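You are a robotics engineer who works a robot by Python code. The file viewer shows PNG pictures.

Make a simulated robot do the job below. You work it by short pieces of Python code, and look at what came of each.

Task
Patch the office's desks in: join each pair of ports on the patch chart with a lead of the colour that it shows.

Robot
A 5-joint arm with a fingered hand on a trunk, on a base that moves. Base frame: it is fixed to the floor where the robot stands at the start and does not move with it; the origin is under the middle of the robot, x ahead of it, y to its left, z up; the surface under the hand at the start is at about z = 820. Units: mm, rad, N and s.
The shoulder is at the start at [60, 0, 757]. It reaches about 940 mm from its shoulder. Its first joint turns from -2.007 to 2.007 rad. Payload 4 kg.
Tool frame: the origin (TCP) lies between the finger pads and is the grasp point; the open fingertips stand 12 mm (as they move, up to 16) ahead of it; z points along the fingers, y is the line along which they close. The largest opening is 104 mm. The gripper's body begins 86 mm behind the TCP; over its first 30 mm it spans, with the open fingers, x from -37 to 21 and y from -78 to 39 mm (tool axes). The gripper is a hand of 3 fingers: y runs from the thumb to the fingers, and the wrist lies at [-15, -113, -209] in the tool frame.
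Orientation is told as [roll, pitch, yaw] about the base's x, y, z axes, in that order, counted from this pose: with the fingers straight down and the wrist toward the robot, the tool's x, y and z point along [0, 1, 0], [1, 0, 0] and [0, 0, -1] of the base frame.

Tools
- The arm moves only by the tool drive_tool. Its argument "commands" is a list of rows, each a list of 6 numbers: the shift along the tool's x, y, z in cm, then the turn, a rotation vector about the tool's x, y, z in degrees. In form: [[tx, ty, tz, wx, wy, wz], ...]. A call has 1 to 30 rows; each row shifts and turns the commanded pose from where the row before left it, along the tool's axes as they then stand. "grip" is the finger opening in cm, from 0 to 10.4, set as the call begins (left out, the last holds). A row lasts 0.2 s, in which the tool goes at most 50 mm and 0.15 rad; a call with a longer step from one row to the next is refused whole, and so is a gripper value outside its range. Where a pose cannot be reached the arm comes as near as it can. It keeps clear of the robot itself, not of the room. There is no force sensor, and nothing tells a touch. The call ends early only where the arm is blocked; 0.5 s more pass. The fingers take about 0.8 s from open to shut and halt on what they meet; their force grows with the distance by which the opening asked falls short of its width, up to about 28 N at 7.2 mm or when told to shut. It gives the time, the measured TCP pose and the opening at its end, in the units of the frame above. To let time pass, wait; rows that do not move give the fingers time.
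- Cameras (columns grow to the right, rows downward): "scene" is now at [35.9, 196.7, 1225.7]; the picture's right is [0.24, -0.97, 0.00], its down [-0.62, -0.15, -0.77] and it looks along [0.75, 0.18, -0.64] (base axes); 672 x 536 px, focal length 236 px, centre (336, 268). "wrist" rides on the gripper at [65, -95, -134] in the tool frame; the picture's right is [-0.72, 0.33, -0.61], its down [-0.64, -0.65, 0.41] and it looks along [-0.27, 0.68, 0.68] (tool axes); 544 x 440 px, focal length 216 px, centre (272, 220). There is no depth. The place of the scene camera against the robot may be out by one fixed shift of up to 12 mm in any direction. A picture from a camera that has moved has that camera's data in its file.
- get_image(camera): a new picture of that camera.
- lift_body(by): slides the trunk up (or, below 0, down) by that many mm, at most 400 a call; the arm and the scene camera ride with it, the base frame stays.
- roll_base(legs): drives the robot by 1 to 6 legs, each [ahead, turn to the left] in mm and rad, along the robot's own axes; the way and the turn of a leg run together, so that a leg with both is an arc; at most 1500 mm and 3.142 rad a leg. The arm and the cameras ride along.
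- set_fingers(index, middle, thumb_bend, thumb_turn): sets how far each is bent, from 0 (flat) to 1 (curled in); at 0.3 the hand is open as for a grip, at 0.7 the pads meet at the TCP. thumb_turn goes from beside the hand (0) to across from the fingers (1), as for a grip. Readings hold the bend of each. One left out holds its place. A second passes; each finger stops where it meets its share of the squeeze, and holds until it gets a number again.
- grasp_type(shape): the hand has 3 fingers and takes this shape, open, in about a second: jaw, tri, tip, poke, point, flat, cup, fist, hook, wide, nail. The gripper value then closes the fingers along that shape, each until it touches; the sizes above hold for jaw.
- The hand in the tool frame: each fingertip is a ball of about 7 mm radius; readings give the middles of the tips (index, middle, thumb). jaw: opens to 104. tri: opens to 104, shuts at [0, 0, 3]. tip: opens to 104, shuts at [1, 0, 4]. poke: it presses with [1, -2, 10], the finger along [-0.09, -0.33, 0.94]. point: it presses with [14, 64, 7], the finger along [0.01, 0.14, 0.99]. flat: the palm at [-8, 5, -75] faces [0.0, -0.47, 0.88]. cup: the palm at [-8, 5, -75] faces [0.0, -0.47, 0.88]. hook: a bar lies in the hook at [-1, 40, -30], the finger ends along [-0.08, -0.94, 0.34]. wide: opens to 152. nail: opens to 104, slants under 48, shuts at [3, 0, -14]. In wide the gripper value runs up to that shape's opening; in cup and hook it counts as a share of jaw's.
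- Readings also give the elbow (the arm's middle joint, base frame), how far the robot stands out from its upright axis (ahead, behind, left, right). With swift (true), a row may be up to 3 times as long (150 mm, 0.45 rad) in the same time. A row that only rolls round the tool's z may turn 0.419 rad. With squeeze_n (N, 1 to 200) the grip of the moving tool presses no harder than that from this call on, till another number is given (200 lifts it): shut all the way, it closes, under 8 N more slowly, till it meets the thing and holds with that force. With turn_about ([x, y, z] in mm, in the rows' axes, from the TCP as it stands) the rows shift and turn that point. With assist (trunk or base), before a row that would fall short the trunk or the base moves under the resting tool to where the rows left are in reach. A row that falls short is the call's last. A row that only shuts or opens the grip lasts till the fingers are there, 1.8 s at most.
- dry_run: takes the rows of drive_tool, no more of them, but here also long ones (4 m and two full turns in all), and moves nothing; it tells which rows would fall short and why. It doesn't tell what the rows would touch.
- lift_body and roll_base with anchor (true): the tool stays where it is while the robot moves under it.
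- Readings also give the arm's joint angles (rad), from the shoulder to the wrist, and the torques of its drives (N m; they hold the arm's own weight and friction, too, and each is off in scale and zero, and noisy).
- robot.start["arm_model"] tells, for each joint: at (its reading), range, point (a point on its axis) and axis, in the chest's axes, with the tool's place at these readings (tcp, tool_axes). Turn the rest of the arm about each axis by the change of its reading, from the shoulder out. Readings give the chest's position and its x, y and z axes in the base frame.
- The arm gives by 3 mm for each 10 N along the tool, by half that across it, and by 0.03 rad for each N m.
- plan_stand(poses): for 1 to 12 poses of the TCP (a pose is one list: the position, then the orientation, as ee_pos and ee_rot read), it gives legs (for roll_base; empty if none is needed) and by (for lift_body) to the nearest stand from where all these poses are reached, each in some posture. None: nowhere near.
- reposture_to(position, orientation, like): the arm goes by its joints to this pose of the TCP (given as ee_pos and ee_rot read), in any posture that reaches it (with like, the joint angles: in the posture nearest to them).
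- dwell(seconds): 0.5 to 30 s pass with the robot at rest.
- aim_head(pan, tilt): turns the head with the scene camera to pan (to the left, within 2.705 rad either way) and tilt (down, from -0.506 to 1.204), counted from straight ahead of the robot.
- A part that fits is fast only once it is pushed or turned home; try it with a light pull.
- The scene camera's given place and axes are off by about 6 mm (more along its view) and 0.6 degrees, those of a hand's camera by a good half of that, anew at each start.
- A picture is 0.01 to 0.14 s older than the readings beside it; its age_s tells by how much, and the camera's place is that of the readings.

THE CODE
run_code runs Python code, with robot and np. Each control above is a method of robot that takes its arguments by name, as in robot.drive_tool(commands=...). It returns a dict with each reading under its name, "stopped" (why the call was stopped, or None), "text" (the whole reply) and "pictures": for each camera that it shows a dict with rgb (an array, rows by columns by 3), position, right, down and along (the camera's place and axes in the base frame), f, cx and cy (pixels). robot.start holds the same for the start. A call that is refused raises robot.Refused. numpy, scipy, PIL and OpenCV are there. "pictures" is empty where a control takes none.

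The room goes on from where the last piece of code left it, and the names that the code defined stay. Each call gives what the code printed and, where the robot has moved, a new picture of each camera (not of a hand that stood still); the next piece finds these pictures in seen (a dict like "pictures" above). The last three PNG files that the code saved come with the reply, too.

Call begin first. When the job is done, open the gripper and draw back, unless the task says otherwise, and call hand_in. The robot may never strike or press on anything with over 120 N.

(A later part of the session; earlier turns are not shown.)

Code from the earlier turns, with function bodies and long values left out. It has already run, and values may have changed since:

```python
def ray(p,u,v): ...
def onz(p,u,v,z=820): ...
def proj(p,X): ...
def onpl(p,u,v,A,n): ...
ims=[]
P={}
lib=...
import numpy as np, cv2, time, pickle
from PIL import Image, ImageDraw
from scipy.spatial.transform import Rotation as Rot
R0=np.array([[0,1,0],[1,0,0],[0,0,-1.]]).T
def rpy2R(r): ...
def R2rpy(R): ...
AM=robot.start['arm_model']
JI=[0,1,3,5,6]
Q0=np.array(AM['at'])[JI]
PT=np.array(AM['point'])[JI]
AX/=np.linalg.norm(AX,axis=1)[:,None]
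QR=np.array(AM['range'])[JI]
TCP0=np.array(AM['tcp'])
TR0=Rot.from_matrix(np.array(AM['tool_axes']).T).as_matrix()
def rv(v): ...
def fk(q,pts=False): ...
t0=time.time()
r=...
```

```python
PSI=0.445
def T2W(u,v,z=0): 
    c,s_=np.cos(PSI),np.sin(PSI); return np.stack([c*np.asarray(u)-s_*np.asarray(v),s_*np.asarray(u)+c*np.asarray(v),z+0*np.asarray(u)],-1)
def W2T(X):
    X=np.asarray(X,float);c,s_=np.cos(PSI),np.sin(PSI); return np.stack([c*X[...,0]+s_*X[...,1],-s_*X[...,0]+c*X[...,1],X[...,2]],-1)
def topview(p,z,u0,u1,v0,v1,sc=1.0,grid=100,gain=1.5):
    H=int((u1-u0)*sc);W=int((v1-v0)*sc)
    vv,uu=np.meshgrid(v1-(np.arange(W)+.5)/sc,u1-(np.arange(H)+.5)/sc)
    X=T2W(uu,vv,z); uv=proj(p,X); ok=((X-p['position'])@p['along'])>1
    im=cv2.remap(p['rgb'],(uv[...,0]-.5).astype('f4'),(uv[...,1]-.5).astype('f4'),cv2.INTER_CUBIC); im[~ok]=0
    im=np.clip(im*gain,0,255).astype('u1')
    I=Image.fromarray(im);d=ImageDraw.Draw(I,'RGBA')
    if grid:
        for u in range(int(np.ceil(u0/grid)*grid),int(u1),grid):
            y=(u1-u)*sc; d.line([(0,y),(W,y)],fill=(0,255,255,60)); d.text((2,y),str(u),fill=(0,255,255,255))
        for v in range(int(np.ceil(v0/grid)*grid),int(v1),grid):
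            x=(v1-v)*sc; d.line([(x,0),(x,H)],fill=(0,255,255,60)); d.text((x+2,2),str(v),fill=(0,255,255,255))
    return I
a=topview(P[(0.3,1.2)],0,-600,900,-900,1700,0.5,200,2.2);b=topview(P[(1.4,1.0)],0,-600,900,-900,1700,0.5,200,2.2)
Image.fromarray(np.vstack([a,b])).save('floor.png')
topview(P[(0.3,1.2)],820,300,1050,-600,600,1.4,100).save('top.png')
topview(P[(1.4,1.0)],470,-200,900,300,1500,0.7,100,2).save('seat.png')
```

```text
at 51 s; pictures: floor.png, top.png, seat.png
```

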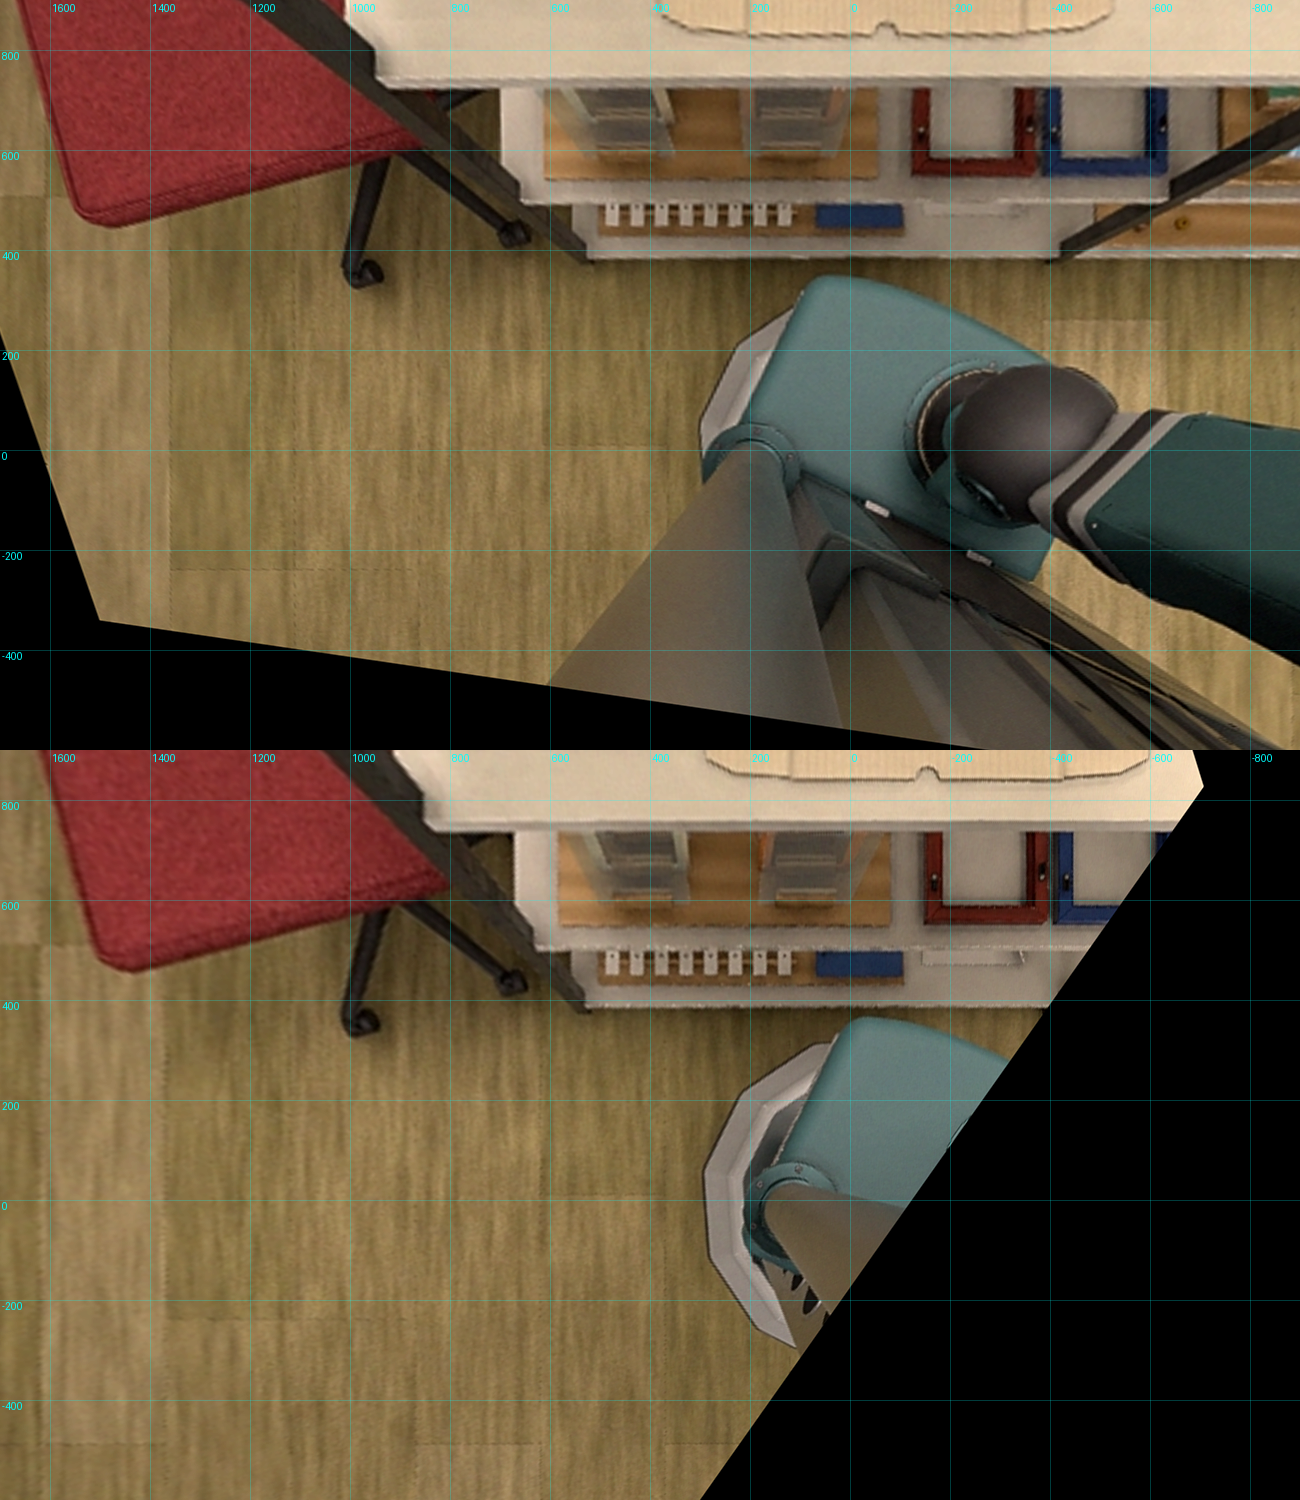

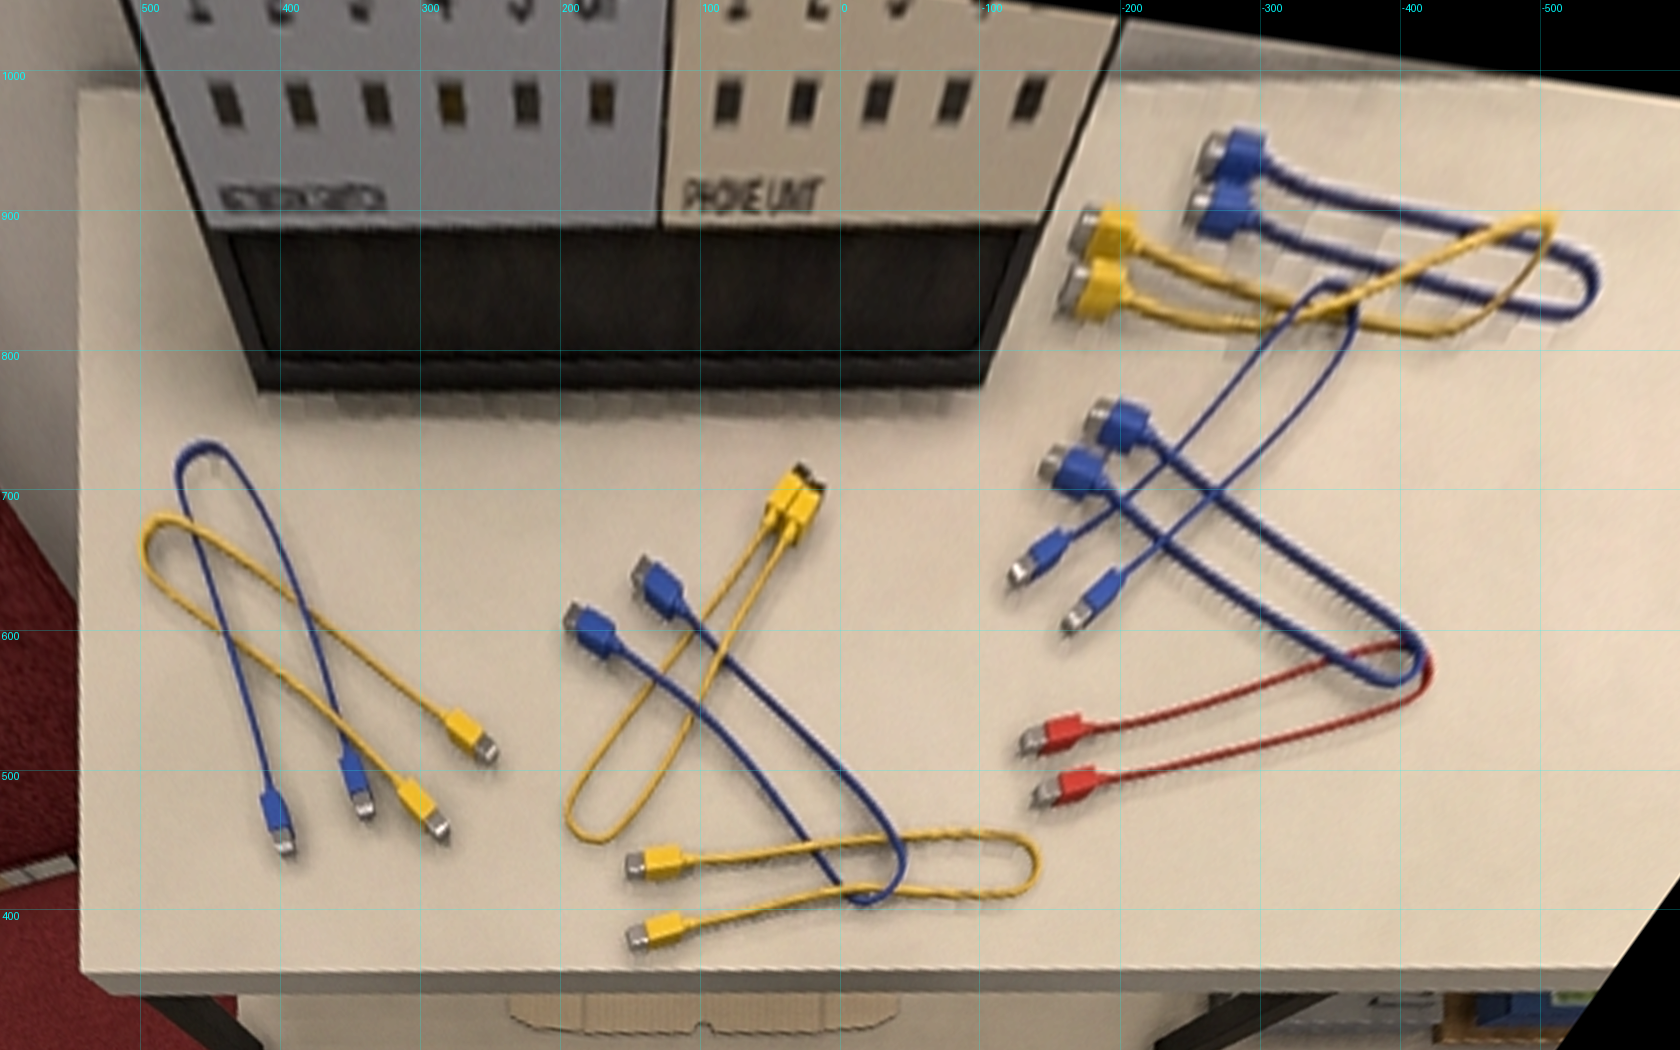

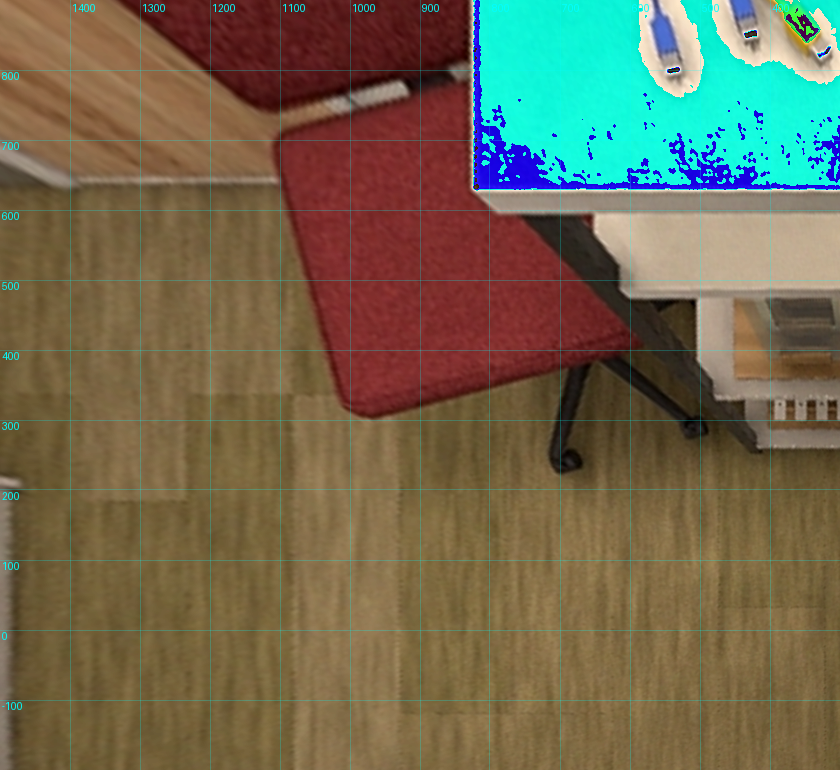

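```python
lib = r'''
LOG=[]
S={}
def upd(r):
    if 'ee_pos' in r:
        S.update({k:v for k,v in r.items() if k not in('pictures',)})
        LOG.append({k:v for k,v in r.items() if k not in('pictures','text')})
    if r.get('stopped'): print('STOPPED:',r['stopped'])
    return r
def cur(): return np.array(S['ee_pos'],float),rpy2R(S['ee_rot'])
def curq(): return np.array(S['joint angles'])[JI]
def chest(): return np.array(S['chest position'],float),Rot.from_matrix(np.array(S['chest axes']).T).as_matrix()
_p,_R,_J=fk(np.zeros(5),True)
SH=np.array([60.,-0.1,0.1])
W_T=_R.T@(_J[3]-_p); A_T=_R.T@np.array([0,0,1.]); RZ=_R.copy()
L1=np.hypot(_J[2][0]-60,_J[2][2]-.1); B1=np.arctan2(_J[2][0]-60,_J[2][2]-.1)
L2=np.hypot(*(_J[3]-_J[2])[[0,2]]); B2=np.arctan2(*(_J[3]-_J[2])[[0,2]])
def wrap(a): return (a+np.pi)%(2*np.pi)-np.pi
def ikc(p,R,piv=np.zeros(3)):
    "chest frame; keeps the tool point piv in place, projects the orientation. gives q,ok,Rfeas,err"
    Rd=R; P0=p+R@piv
    for _ in range(25):
        W=P0+R@(W_T-piv)-SH; yaw=np.arctan2(W[1],W[0]); nn=np.array([-np.sin(yaw),np.cos(yaw),0])
        a=Rd@A_T; a2=a-nn*(a@nn); a2/=np.linalg.norm(a2); c=np.cross(a,a2); s_=np.linalg.norm(c)
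        Rn=rv(c/s_*np.arcsin(min(s_,1)))@Rd if s_>1e-12 else Rd
        if np.abs(Rn-R).max()<1e-7: R=Rn;break
        R=Rn
    err=np.arcsin(min(s_,1))*np.sign(a@nn)
    r_=np.hypot(W[0],W[1]); D=np.hypot(r_,W[2]); ce=(D*D-L1*L1-L2*L2)/(2*L1*L2); ok=abs(ce)<0.9985
    e=np.arccos(np.clip(ce,-1,1)); a1=np.arctan2(r_,W[2])-np.arctan2(L2*np.sin(e),L1+L2*np.cos(e))
    q2=a1-B1; q4=e+B1-B2; tot=np.arctan2(a2@[np.cos(yaw),np.sin(yaw),0],a2[2]); q6=wrap(tot-q2-q4)
    M=(rv([0,0,yaw])@rv([0,tot,0])).T@R@RZ.T; q7=np.arctan2(M[1,0],M[0,0])
    q=np.array([-yaw,q2,q4,q6,q7]); ok=ok and bool(np.all(q>QR[:,0]+.01) and np.all(q<QR[:,1]-.01))
    return q,ok,R,err
def ikw(p,R,ch=None,piv=np.zeros(3)):
    c,C=ch or chest(); q,ok,Rf,err=ikc(C.T@(p-c),C.T@R,piv); return q,ok,C@Rf,err
def fkw(q,ch=None):
    c,C=ch or chest(); p,R=fk(q); return c+C@p,C@R
def rows_from(poses):
    rows=[]
    for (p0,Ra),(p1,Rb) in zip(poses[:-1],poses[1:]):
        rows.append([float(x) for x in np.r_[Ra.T@(p1-p0)/10,np.degrees(Rot.from_matrix(Ra.T@Rb).as_rotvec())]])
    return rows
def path(p1,R1,step=35,astep=0.11,mode='cart',start=None):
    p0,Ra=start or cur(); q1,ok,R1f,err=ikw(p1,R1)
    if not ok: raise ValueError('target out of reach %s'%q1)
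    q0=ikw(p0,Ra)[0]; dR=Rot.from_matrix(Ra.T@R1f).as_rotvec()
    n=max(1,int(np.ceil(max(np.linalg.norm(p1-p0)/step,np.linalg.norm(dR)/astep))))
    while True:
        poses=[(p0,Ra)]
        for i in range(1,n+1):
            t=i/n; q=q0+(q1-q0)*t; pj,Rj=fkw(q)
            if mode=='joint': poses.append((pj,Rj))
            else:
                pp=p0+(p1-p0)*t
                # keep pitch sum and roll of the joint path, yaw from the place
                c,C=chest(); Rr=Rj
                for _ in range(12):
                    W=C.T@(pp+Rr@W_T-c)-SH; Rr=C@rv([0,0,np.arctan2(W[1],W[0])+q[0]])@C.T@Rj
                qq,ok,Rf,_=ikw(pp,Rr)
                if not ok and i>1: raise ValueError('way out of reach at %.2f %s'%(t,qq))
                poses.append((pp,Rf))
        rows=rows_from(poses); A=np.array(rows)
        if np.linalg.norm(A[:,:3],axis=1).max()*10<=step*1.15 and np.radians(np.linalg.norm(A[:,3:],axis=1).max())<=astep*1.15: return rows,poses
        n=int(n*1.2)+1
def drive(rows,**kw):
    for i in range(0,len(rows),30):
        r=upd(robot.drive_tool(commands=rows[i:i+30],**kw))
        if r['stopped']: break
    return r
def goto(p,R,step=35,astep=0.11,mode='cart',**kw):
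    rows,poses=path(np.asarray(p,float),R,step,astep,mode); r=drive(rows,**kw)
    pc,Rc=cur(); e=np.linalg.norm(pc-p); ea=Rot.from_matrix(Rc.T@poses[-1][1]).magnitude()
    if e>3 or ea>0.02: print('goto off by',pc-p,round(ea,3))
    return r
def pic(cam):
    p=robot.get_image(camera=cam)['pictures'][cam]; p['S']=dict(S); return p
def show(im,name,box=None,sc=1,gain=1.0):
    if isinstance(im,dict): im=im['rgb']
    im=np.asarray(im)
    if gain!=1: im=np.clip(im.astype('f4')*gain,0,255).astype('u1')
    I=Image.fromarray(im)
    if box is not None: I=I.crop(tuple(int(b) for b in box))
    if sc!=1: I=I.resize((int(I.width*sc),int(I.height*sc)),Image.BICUBIC)
    if name: I.save(name)
    return I
def Rgrip(yaw,theta=0.,roll=0.):
    "tool x toward the nose (table-frame yaw), leaning back by theta; roll about the nose"
    n=np.array([np.cos(yaw+PSI),np.sin(yaw+PSI),0]); up=np.array([0,0,1.])
    x=n*np.cos(theta)+up*np.sin(theta); z=n*np.sin(theta)-up*np.cos(theta)
    return rv(n*roll)@np.stack([x,np.cross(z,x),z],1)
'''
open('lib1.py','w').write(lib);exec(lib)
upd(r)
print(W_T,A_T,L1,L2,B1,B2)
print(ikw(*cur())[0],curq(),ikw(*cur())[3])
for q in np.random.uniform([-1,0,.4,-1,-2],[1,1,2,1,2],(3,5)): print(q-ikc(*fk(q))[0])
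print(W2T(cur()[0]))
tp=T2W(450,100,1000)
rows,poses=path(tp,Rgrip(np.pi/2+0.2,0))
print(len(rows),ikw(tp,Rgrip(np.pi/2+0.2,0))[::3])
print(robot.dry_run(commands=rows)['text'])
```

```text
[ -15.12  -113.501 -209.182] [0.    0.602 0.799] 341.4343762465966 356.5235698542221 0.10968805857689473 -0.1047972972586713
[-1.263 -0.309  1.24   1.068  0.056] [-1.232 -0.311  1.239  1.068  0.042] -0.028784014728256244
[ 0.    -0.     0.    -0.001  0.   ]
[ 0.  0.  0. -0. -0.]
[0. 0. 0. 0. 0.]
[ 320.141  265.444 1204.7  ]
Traceback (most recent call last):
  File "code7", line 101, in <module>
    rows,poses=path(tp,Rgrip(np.pi/2+0.2,0))
               ~~~~^^^^^^^^^^^^^^^^^^^^^^^^^
ValueError: way out of reach at 0.22 [-1.109 -0.334  1.349  1.095  0.049]
at 51 s; pictures: none, as the robot has not moved
```

```python
lib=open('lib1.py').read()
lib=lib.replace("W=P0+R@(W_T-piv)-SH; yaw=np.arctan2(W[1],W[0]); nn","w=W_T-piv; w=w-A_T*(w@A_T); W=P0+R@w-SH; yaw=np.arctan2(W[1],W[0]); nn")
lib=lib.replace("    r_=np.hypot(W[0],W[1]); D=","    W=P0+R@(W_T-piv)-SH; r_=W@[np.cos(yaw),np.sin(yaw),0]; D=")
lib=lib.replace("W=C.T@(pp+Rr@W_T-c)-SH;","W=C.T@(pp+Rr@(W_T-A_T*(W_T@A_T))-c)-SH;")
lib=lib.replace("LOG=[]\nS={}","if 'LOG' not in globals(): LOG=[];S={}")
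open('lib1.py','w').write(lib);exec(lib)
print(ikw(*cur())[0],curq(),ikw(*cur())[3])
tp=T2W(520,100,1000)
print(ikw(tp,Rgrip(np.pi/2,0))[::3])
rows,poses=path(tp,Rgrip(np.pi/2,0),mode='joint')
print(len(rows),np.array([W2T(p) for p,_ in poses]))
print(robot.dry_run(commands=rows)['text'])
```

```text
[-1.234 -0.309  1.24   1.067  0.044] [-1.232 -0.311  1.239  1.068  0.042] -0.00251343300348135
(array([-0.666, -0.022,  1.381,  1.148,  0.177]), np.float64(-0.13195000974516702))
10 [[ 320.141  265.444 1204.7  ]
 [ 345.553  258.893 1185.301]
 [ 370.407  249.779 1165.519]
 [ 394.379  238.193 1145.437]
 [ 417.235  224.251 1125.097]
 [ 438.757  208.091 1104.542]
 [ 458.744  189.869 1083.816]
 [ 477.012  169.759 1062.96 ]
 [ 493.396  147.951 1042.017]
 [ 507.754  124.647 1021.029]
 [ 519.965  100.063 1000.037]]
every row is in reach
fingertips at the last pose, as now bent (base frame): [[427.0, 323.0, 997.0], [435.0, 307.0, 996.0], [427.0, 313.0, 998.0]]
at 51 s; pictures: scene, wrist
```

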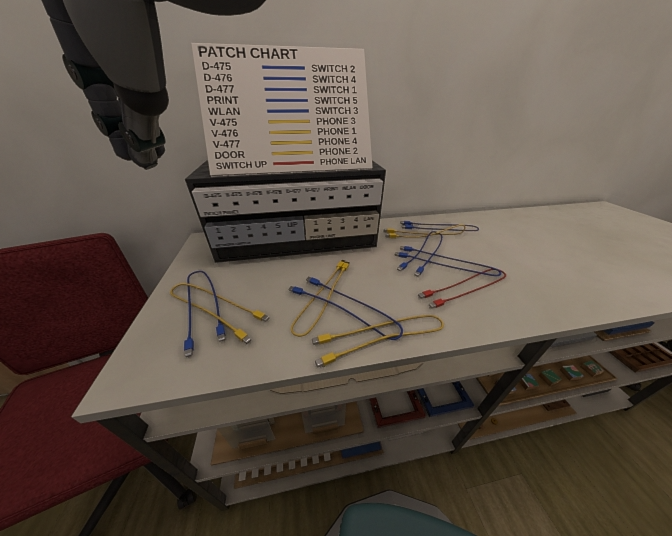

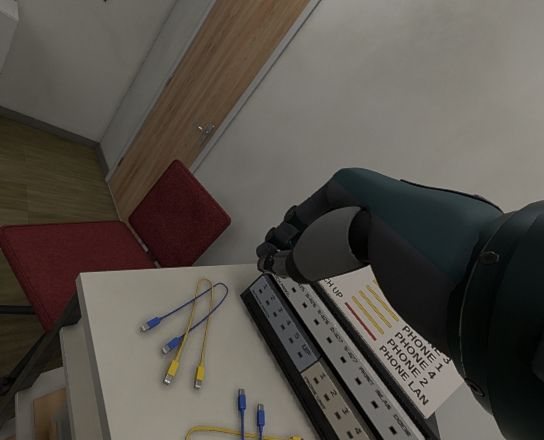

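```python
t0=time.time()
upd(robot.grasp_type(shape='tip'))
upd(robot.lift_body(by=120))
print(S['text'])
goto(T2W(520,100,1000),Rgrip(np.pi/2,0),mode='joint',grip=3.0)
print(S['text'],time.time()-t0)
upd(robot.aim_head(pan=0.3,tilt=0.6))
p=pic('scene');w=pic('wrist')
c=proj(p,cur()[0]);show(p,'a.png',(c[0]-100,c[1]-140,c[0]+100,c[1]+60),5,1.8)
show(w,'b.png',None,2.5,1.5)
```

```text
time_s: 53.4
ee_pos: [175.7, 376.3, 1324.4]
ee_rot: [0.044, -0.5, 1.195]
opening: 99.9
shape: tip
bend: [0.32, 0.93, 0.3, 0.97]
fingertips: [[1.2, 54.0, 4.3], [-8.6, -3.4, -47.2], [0.4, -59.0, 1.8]]
joint angles: [-1.232, -0.311, 0.0, 1.241, 0.0, 1.066, 0.044]
joint torques: [0.07, -2.26, 0.01, -7.36, -0.07, -0.93, 0.07]
elbow: [34.9, -63.3, 1212.2]
trunk travel left (down, up): [-390.0, 600.0]
robot x, y, heading: [2.9, -1.4, 0.004]
stands out: [286.0, 286.0, 435.0, 326.0]
chest position: [-1.1, 0.9, 876.2]
chest axes: [[1.0, 0.0, 0.0], [0.0, 1.0, -0.0001], [0.0, 0.0001, 1.0]]
head pan, tilt: [0.26, 0.627]
goto off by [1.988 2.001 1.5  ] 0.004
time_s: 56.4
ee_pos: [428.3, 316.1, 1001.5]
ee_rot: [0.103, 0.022, 0.526]
opening: 30.4
shape: tip
bend: [0.58, 0.93, 0.58, 1.0]
fingertips: [[0.0, 22.4, 4.4], [-8.6, -3.4, -47.2], [0.4, -22.3, 2.8]]
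joint angles: [-0.665, -0.07, 0.0, 1.768, 0.0, 0.812, 0.176]
joint torques: [0.76, -8.72, 0.03, -9.25, 0.0, -0.59, 0.0]
elbow: [69.4, 6.7, 1220.0]
joints allow a turn about the tool's z of: [0.0, 0.0]
trunk travel left (down, up): [-390.0, 600.0]
robot x, y, heading: [2.9, -1.4, 0.004]
stands out: [481.0, 286.0, 347.0, 326.0]
chest position: [-1.1, 0.9, 876.3]
chest axes: [[1.0, 0.0, 0.0], [0.0, 1.0, -0.0001], [0.0, 0.0001, 1.0]]
head pan, tilt: [0.26, 0.627] 2.8373677730560303
at 57 s; pictures: scene, wrist, a.png, b.png
```

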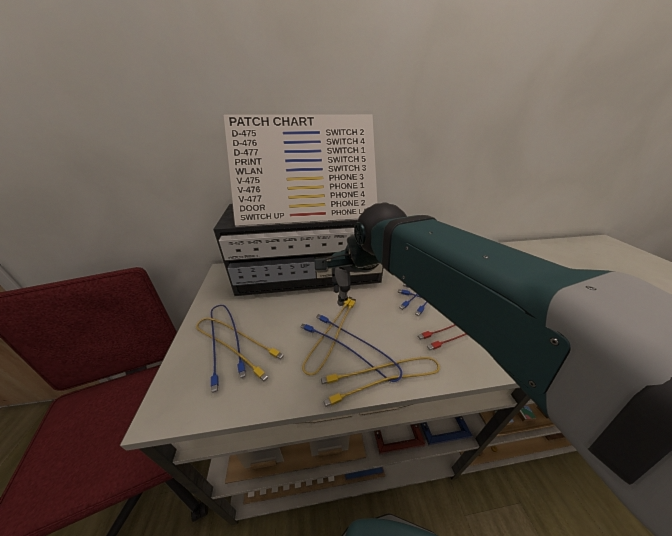

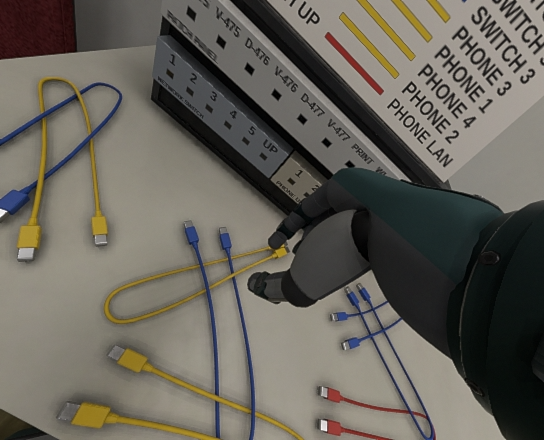

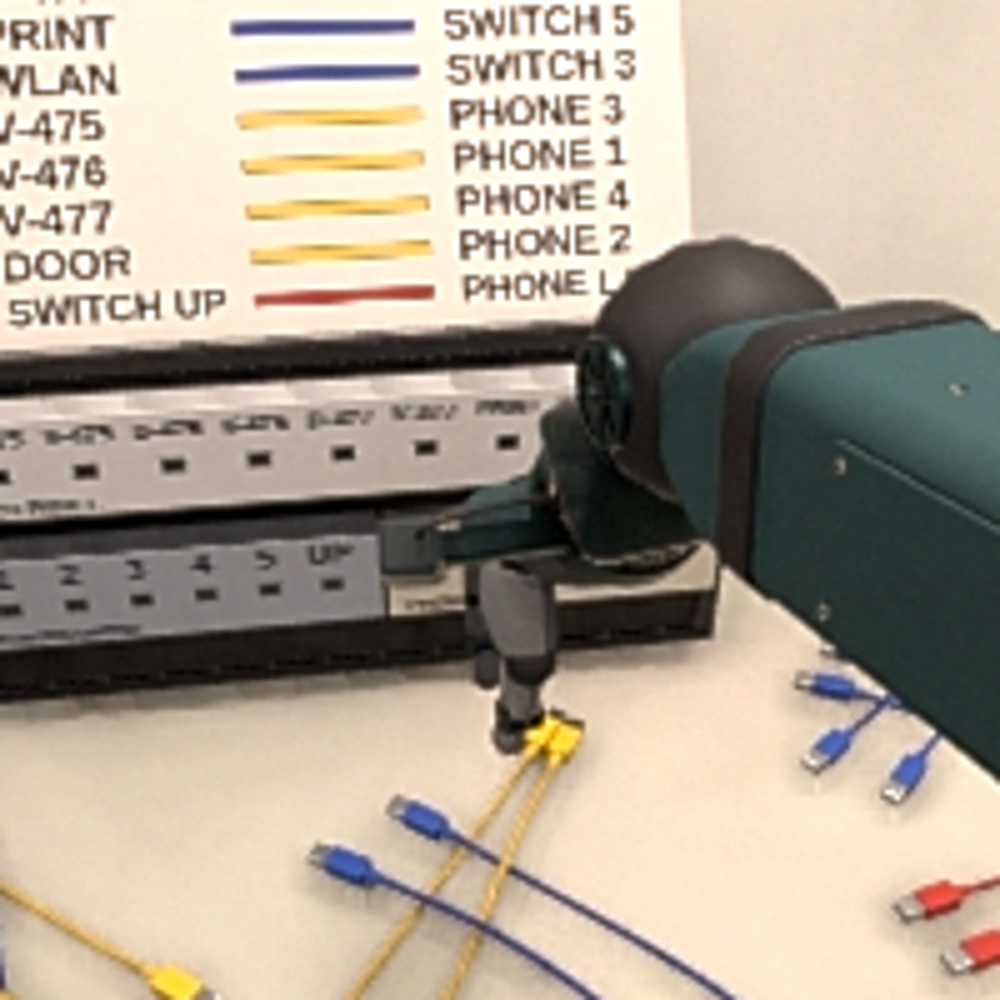

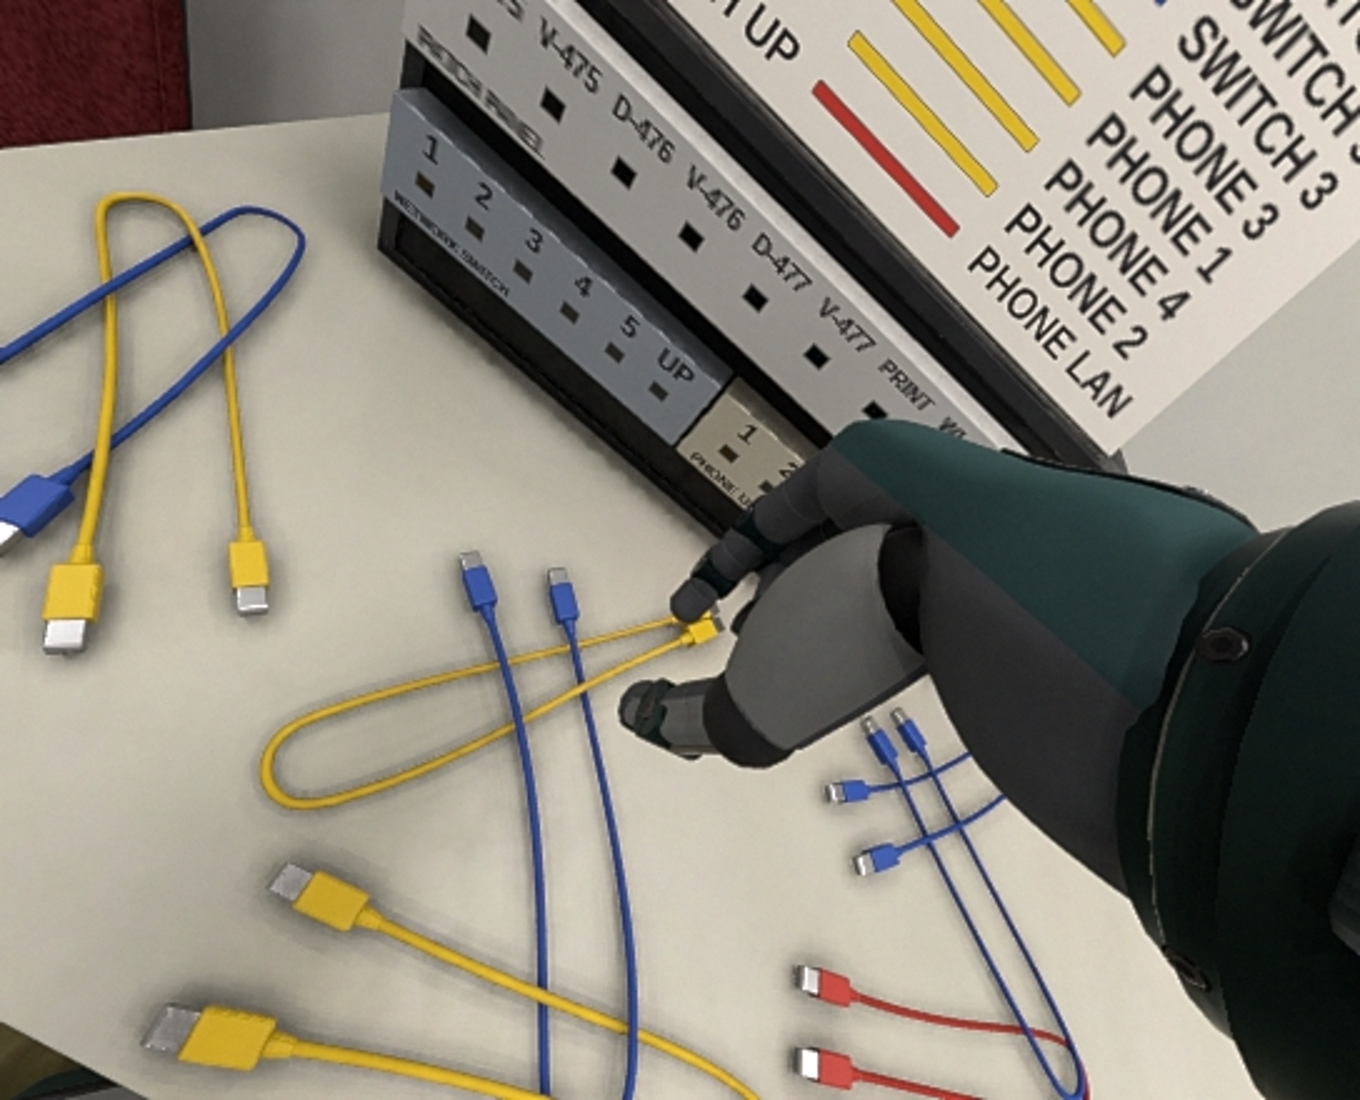

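```python
lib=r'''
HS=np.array([[0,20,4,8],[0,-20,3,8],[3,35,-25,12],[5,40,-60,15],[-12,25,-27,12],[0,-40,-25,12],[0,-45,-60,20],[-5,0,-90,33],[-8,-30,-110,38],[-15,-60,-138,48],[-15,-113,-209,55],[65,-95,-134,24],[70,-105,-150,24]],float)
def lowest(p,R): 
    z=(p+HS[:,:3]@R.T)[:,2]-HS[:,3]; return z.min(),int(z.argmin())
def Rarm(p,tot,q7,ch=None):
    "feasible orientation at TCP p with roll axis tot from upright and roll q7"
    c,C=ch or chest(); pc=C.T@(np.asarray(p)-c); yaw=np.arctan2(pc[1],pc[0]-60)
    for _ in range(15):
        R=rv([0,0,yaw])@rv([0,tot,0])@rv([0,0,q7])@RZ
        W=pc+R@(W_T-A_T*(W_T@A_T))-SH; yaw=np.arctan2(W[1],W[0])
    return C@R
'''
open('lib2.py','w').write(lib);exec(lib)
w=pic('wrist');pc,Rc=cur()
CAMP=Rc.T@(w['position']-pc);CAMR=Rc.T@np.stack([w['right'],w['down'],w['along']],1)
print(CAMP,CAMR.T,S['head pan, tilt'])
def campose(p,R): return dict(position=p+R@CAMP,right=R@CAMR[:,0],down=R@CAMR[:,1],along=R@CAMR[:,2],f=215.5,cx=272.,cy=220.)
tgt=T2W(432,130,826)
best=[]
rng=np.random.default_rng(0)
for i in range(6000):
    p=T2W(rng.uniform(420,650),rng.uniform(0,260),rng.uniform(860,930));tot=rng.uniform(1.4,2.8);q7=rng.uniform(-1.6,1.6)
    R=Rarm(p,tot,q7)
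    if lowest(p,R)[0]<850: continue
    c=campose(p,R);uv=proj(c,tgt);z=(tgt-c['position'])@c['along']
    if z>0 and 30<uv[0]<230 and 60<uv[1]<390: best.append((z,W2T(p),tot,q7,uv,W2T(c['position'])))
best.sort(key=lambda b:b[0])
for b in best[:8]: print(b)
```

```text
[  63.977  -96.891 -131.823] [[-0.719  0.325 -0.614]
 [-0.64  -0.653  0.405]
 [-0.27   0.684  0.677]] [0.298, 0.6]
(np.float64(48.36350213986953), array([542.677, 165.819, 916.243]), 1.732697163569401, -1.4111707443433579, array([30.011, 91.13 ]), array([381.857, 104.813, 880.559]))
(np.float64(53.171984626694645), array([550.137, 161.013, 901.047]), 1.8349979379158747, -1.4478028370224127, array([83.657, 77.608]), array([386.889,  98.796, 882.684]))
(np.float64(68.54768544231833), array([558.421, 126.836, 869.521]), 2.1559509112388993, -0.8992638223688086, array([ 31.065, 189.638]), array([390.416, 113.706, 919.12 ]))
(np.float64(69.61644178973012), array([542.507, 186.399, 869.599]), 2.2000711594117632, -1.3153152836010773, array([ 41.648, 192.041]), array([383.841, 127.152, 916.215]))
(np.float64(70.44131357396579), array([540.839,  66.645, 875.417]), 1.8210830889531155, -0.7876948167532458, array([108.745,  91.681]), array([365.444,  76.147, 873.328]))
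(np.float64(71.42673617236214), array([521.753, 154.31 , 909.228]), 1.7490044317359648, -0.7138193830979902, array([ 44.054, 342.719]), array([347.315, 136.611, 898.45 ]))
(np.float64(73.31539057174211), array([549.604, 126.243, 864.793]), 2.0419552419170555, -1.2256217865135914, array([155.724, 122.08 ]), array([379.205,  89.179, 885.973]))
(np.float64(73.82858696032217), array([543.632, 101.921, 872.762]), 1.943547909027704, -0.885867484137291, array([110.169, 152.541]), array([368.753,  93.975, 887.329]))
at 57 s; pictures: none, as the robot has not moved
```

```python
PICS=[]
p=T2W(550,126,950);goto(p,Rarm(p,2.04,-1.2));PICS.append(pic('wrist'))
p=T2W(550,126,875);goto(p,Rarm(p,2.04,-1.2),step=20);w=pic('wrist');PICS.append(w)
c=proj(w,tgt);show(w,'a.png',(0,0,330,330),4,1.4)
for w in PICS:
    pc,Rc=np.array(w['S']['ee_pos']),rpy2R(w['S']['ee_rot']);print(Rc.T@(w['position']-pc))
```

```text
[  66.873  -95.059 -133.171]
[  65.523  -95.269 -132.546]
at 62 s; pictures: scene, wrist, a.png
```

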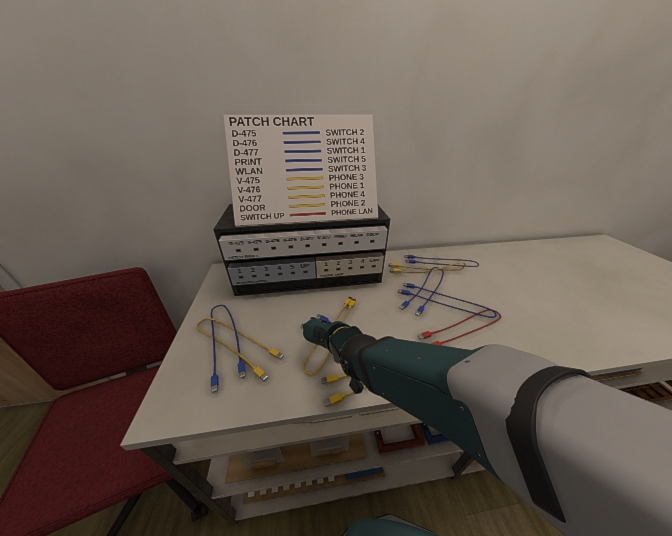

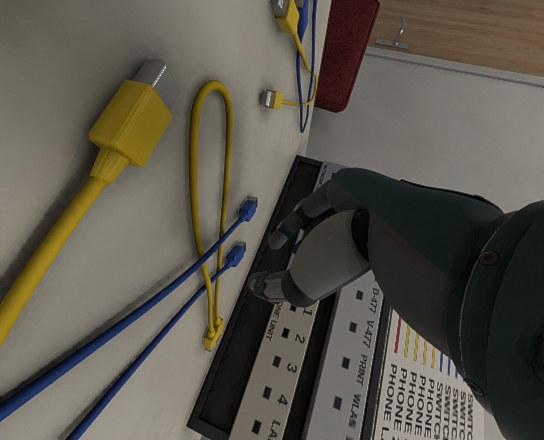

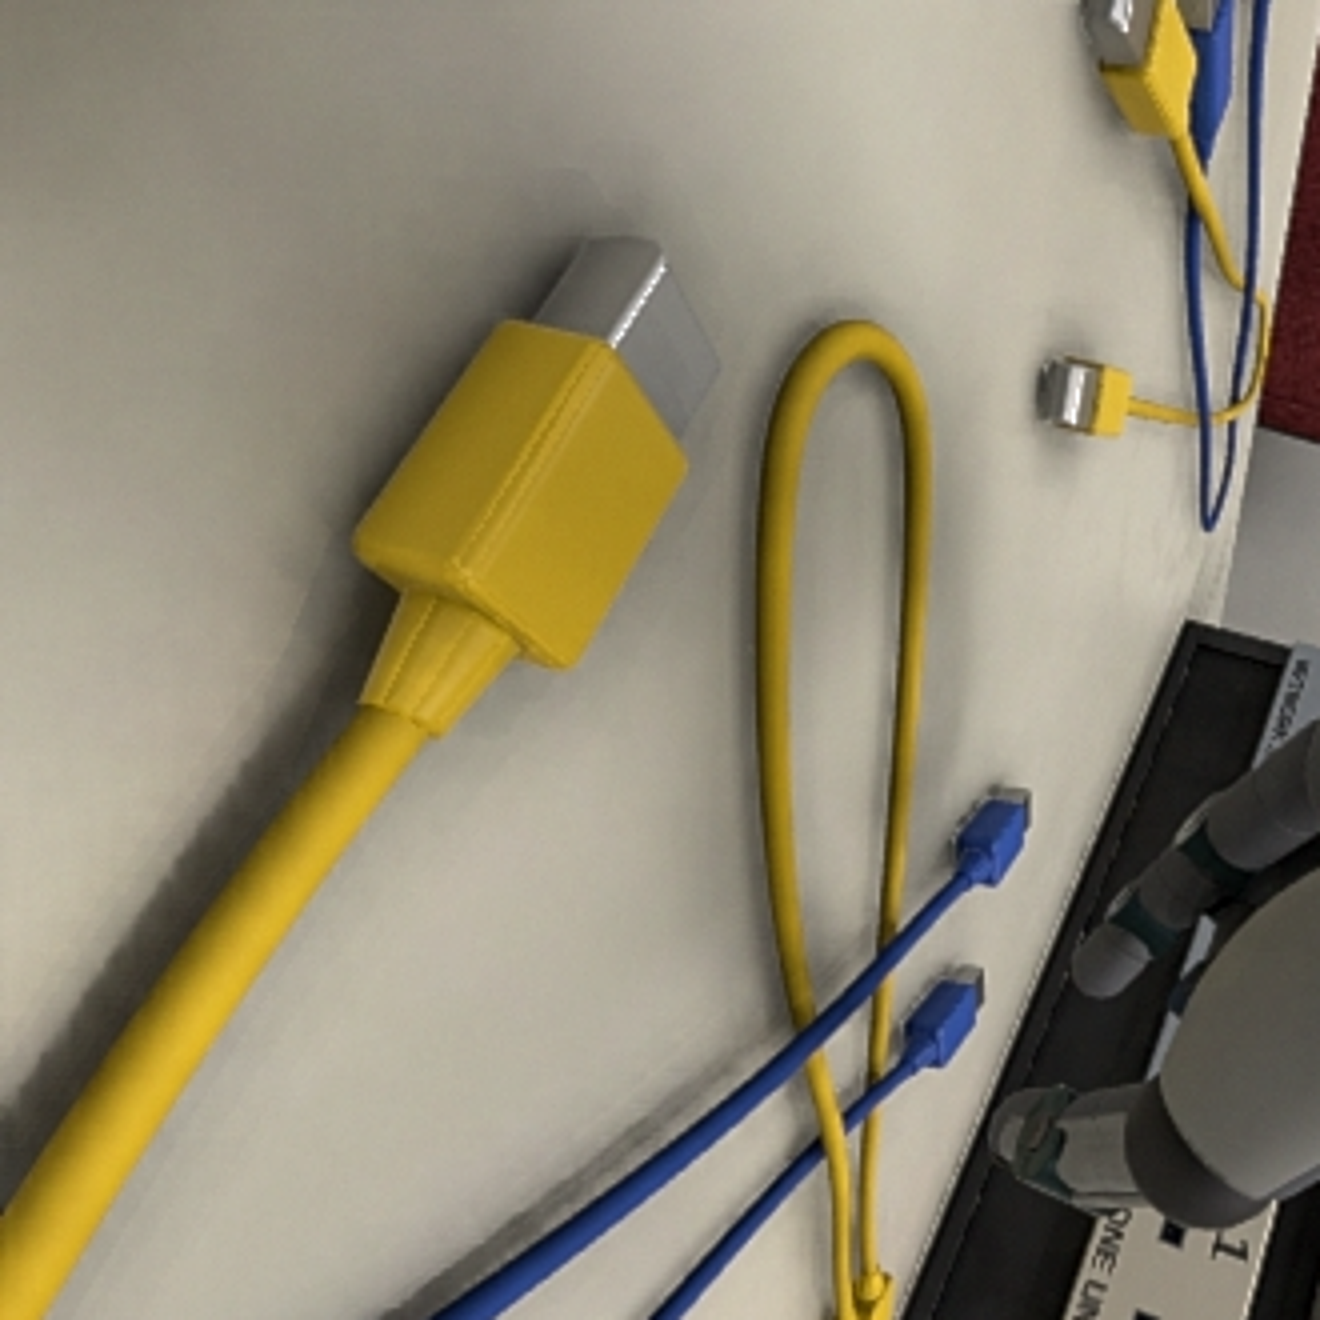

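```python
lib=r'''
def campose(p,R): return dict(position=p+R@CAMP,right=R@CAMR[:,0],down=R@CAMR[:,1],along=R@CAMR[:,2],f=215.5,cx=272.,cy=220.)
def rackdist(p,R):
    X=W2T(p+HS[:,:3]@R.T); lo=np.array([765,-110,800]);hi=np.array([1000,425,1400])
    d=np.linalg.norm(np.maximum(np.maximum(lo-X,X-hi),0),axis=1)-HS[:,3]; return d.min(),int(d.argmin())
'''
open('lib2.py','a').write(lib);exec(lib)
p=T2W(550,126,960);goto(p,Rarm(p,1.9,-0.6))
CAL=[]
views=[(620,250,960,1.8,0),(680,330,930,1.75,0.3),(690,200,900,1.6,0.0),(690,100,950,1.7,0.6),(690,-20,920,1.6,0.2),(680,-120,960,1.7,0.0),(600,-100,1000,1.9,-0.4),(670,50,1040,1.9,1.0),(690,150,1030,1.6,-0.5),(660,200,1000,1.7,-1.3),(600,100,930,2.2,0.3),(680,120,960,1.7,1.6)]
for u,v,z,tot,q7 in views:
    p=T2W(u,v,z);R=Rarm(p,tot,q7)
    rows,poses=path(p,R)
    lo=min(lowest(*x)[0] for x in poses);rd=min(rackdist(*x)[0] for x in poses)
    print((u,v,z),round(lo),round(rd),ikw(p,R)[0])
    if lo<850 or rd<50: print('skip');continue
    goto(p,R);CAL.append(pic('wrist'))
while len(CAL)%4: CAL.append(CAL[-1])
Image.fromarray(np.vstack([np.hstack([c['rgb'] for c in CAL[i:i+4]]) for i in range(0,len(CAL),4)])).save('a.png')
```

```text
goto off by [ 1.102 -2.481 -1.9  ] 0.004
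(620, 250, 960) 937 121 [-0.872  0.153  1.982 -0.336 -0.   ]
goto off by [-1.104  3.363 -0.8  ] 0.005
(680, 330, 930) 907 60 [-0.926  0.438  1.724 -0.413  0.3  ]
goto off by [ 3.276 -0.573  1.7  ] 0.011
(690, 200, 900) 872 52 [-0.762  0.409  1.972 -0.78  -0.   ]
goto off by [-0.81  -0.538 -2.9  ] 0.01
(690, 100, 950) 869 50 [-0.588  0.246  2.01  -0.556  0.6  ]
skip
(690, -20, 920) 869 51 [-0.418  0.287  2.101 -0.787  0.2  ]
goto off by [-3.111 -1.464  1.   ] 0.007
(680, -120, 960) 894 55 [-0.27   0.176  2.025 -0.501 -0.   ]
(600, -100, 1000) 936 63 [-0.308 -0.108  2.083 -0.076 -0.4  ]
(670, 50, 1040) 979 70 [-0.504  0.051  1.884 -0.035  1.   ]
goto off by [   0.974 -134.737  -32.3  ] 1.084
(690, 150, 1030) 983 54 [-0.718  0.169  1.879 -0.448 -0.5  ]
(660, 200, 1000) 934 54 [-0.846  0.166  1.947 -0.413 -1.3  ]
(600, 100, 930) 914 86 [-0.625  0.042  1.982  0.176  0.3  ]
(680, 120, 960) 913 60 [-0.618  0.267  2.072 -0.639  1.6  ]
at 85 s; pictures: scene, wrist
```

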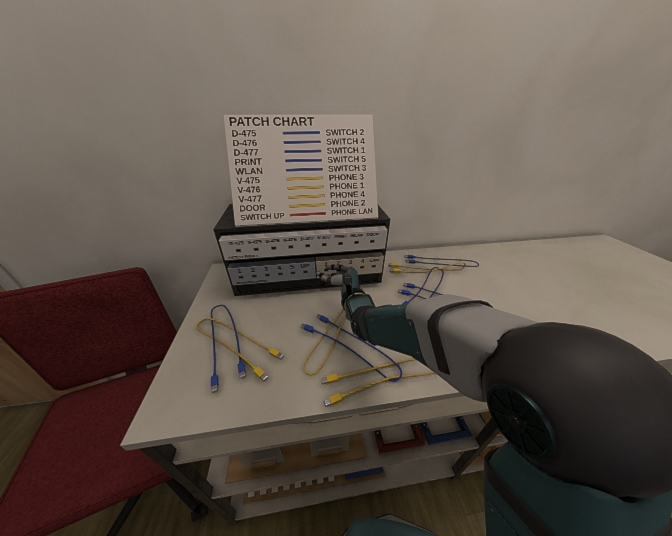

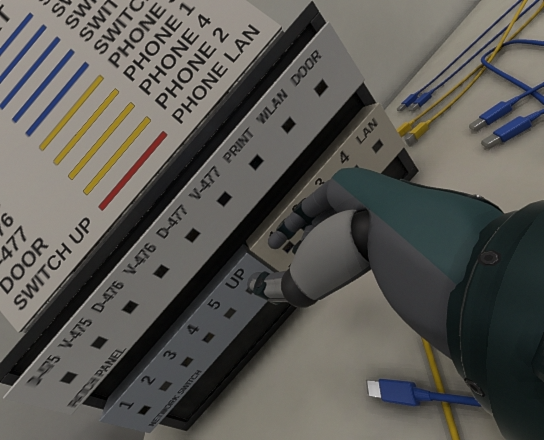

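```python
for L in LOG[-16:]:
    q=np.array(L['joint angles'])[JI];ch=(np.array(L['chest position']),np.eye(3))
    p,R=fkw(q,ch);Rm=rpy2R(L['ee_rot'])
    print(L['time_s'],q,np.array(L['ee_pos'])-p,Rot.from_matrix(Rm@R.T).as_rotvec(),L['chest position'],round(ikw(np.array(L['ee_pos']),Rm,ch)[3],4),[k for k in L if k not in LOG[0]])
for w in CAL:
    pc,Rc=np.array(w['S']['ee_pos']),rpy2R(w['S']['ee_rot']);Rw=np.stack([w['right'],w['down'],w['along']],1)
    print(Rc.T@(w['position']-pc),Rot.from_matrix((Rc@CAMR).T@Rw).as_rotvec(), w['age_s'])
```

```text
56.4 [-0.665 -0.07   1.768  0.812  0.176] [2.298 0.627 0.785] [-0.001  0.     0.001] [-1.1, 0.9, 876.3] 0.0015 []
57.4 [-0.665 -0.07   1.768  0.812  0.175] [2.491 0.362 1.097] [-0.  0.  0.] [-1.1, 0.9, 876.3] 0.0019 []
60.6 [-0.792 -0.143  2.222 -0.044 -1.197] [0.93  0.333 1.155] [-0.     0.001  0.003] [-1.1, 0.9, 876.3] 0.0034 []
61.9 [-0.796 -0.017  2.33  -0.274 -1.201] [ 0.969 -0.721  1.842] [-0.     0.002 -0.001] [-1.1, 0.9, 876.3] 0.0016 []
63.7 [-0.754 -0.157  2.262 -0.206 -0.604] [ 1.162 -2.384  0.513] [ 0.001 -0.    -0.002] [-1.1, 0.9, 876.3] 0.0033 []
65.5 [-0.878  0.162  1.974 -0.335  0.005] [-0.02  -1.22   0.204] [-0.001 -0.    -0.002] [-1.0, 1.0, 876.3] -0.0007 []
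66.6 [-0.923  0.442  1.714 -0.4    0.295] [ 0.872 -0.536  1.401] [-0.003  0.001 -0.   ] [-1.2, 0.7, 876.3] 0.0009 []
67.8 [-0.764  0.412  1.983 -0.801  0.007] [ 1.87  -0.509  0.161] [0.    0.    0.001] [-1.1, 1.0, 876.3] 0.0031 []
69.8 [-0.421  0.276  2.117 -0.796  0.194] [ 1.875 -1.197  0.445] [0.001 0.001 0.001] [-1.1, 0.9, 876.3] 0.0039 []
71.3 [-0.269  0.169  2.03  -0.499 -0.002] [ 1.259 -0.018 -0.36 ] [-0. -0. -0.] [-1.0, 0.9, 876.3] 0.0002 []
72.9 [-0.309 -0.115  2.093 -0.079 -0.396] [ 1.161 -0.624  0.415] [ 0.001 -0.002  0.001] [-1.2, 0.9, 876.3] 0.0028 []
73.9 [-0.344 -0.087  2.044 -0.056 -0.126] [ 0.914 -1.071  0.142] [-0.001  0.    -0.002] [-1.2, 0.8, 876.3] -0.0001 ['out of reach, approached as far as the arm can']
75.7 [-0.719  0.168  1.883 -0.45  -0.496] [ 1.29  -1.019  0.715] [-0.001 -0.002 -0.003] [-1.2, 0.7, 876.3] -0.0005 []
77.7 [-0.85   0.166  1.946 -0.41  -1.302] [ 2.729 -0.582  0.842] [ 0.001 -0.002  0.   ] [-1.1, 1.0, 876.3] 0.0038 []
81.4 [-0.628  0.038  1.99   0.173  0.305] [1.909 0.163 0.51 ] [0.001 0.    0.002] [-1.1, 0.9, 876.3] 0.0038 []
84.5 [-0.62   0.262  2.082 -0.648  1.593] [ 1.502 -0.92   0.825] [-0.    -0.001  0.   ] [-1.1, 0.9, 876.3] 0.0028 []
[  63.964  -95.928 -133.359] [ 0.001 -0.003 -0.   ] 0.097
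[  63.205  -95.343 -132.428] [ 0.003 -0.001  0.001] 0.112
[  66.283  -95.177 -134.161] [-0.001 -0.001 -0.002] 0.127
[  65.657  -95.594 -134.331] [0.001 0.001 0.   ] 0.125
[  64.343  -95.604 -134.44 ] [-0.    -0.002 -0.001] 0.123
[  65.477  -94.027 -134.118] [-0.003 -0.002 -0.002] 0.121
[  64.971  -96.452 -133.721] [ 0.001 -0.003  0.001] 0.103
[  65.851  -93.929 -134.19 ] [ 0.001 -0.003  0.002] 0.101
[  65.245  -93.81  -136.112] [-0.002 -0.002  0.   ] 0.098
[  66.457  -95.63  -132.926] [0.    0.002 0.001] 0.127
[  64.015  -95.996 -134.105] [-0.001  0.003  0.001] 0.107
[  64.015  -95.996 -134.105] [-0.001  0.003  0.001] 0.107
at 85 s; pictures: none, as the robot has not moved
```

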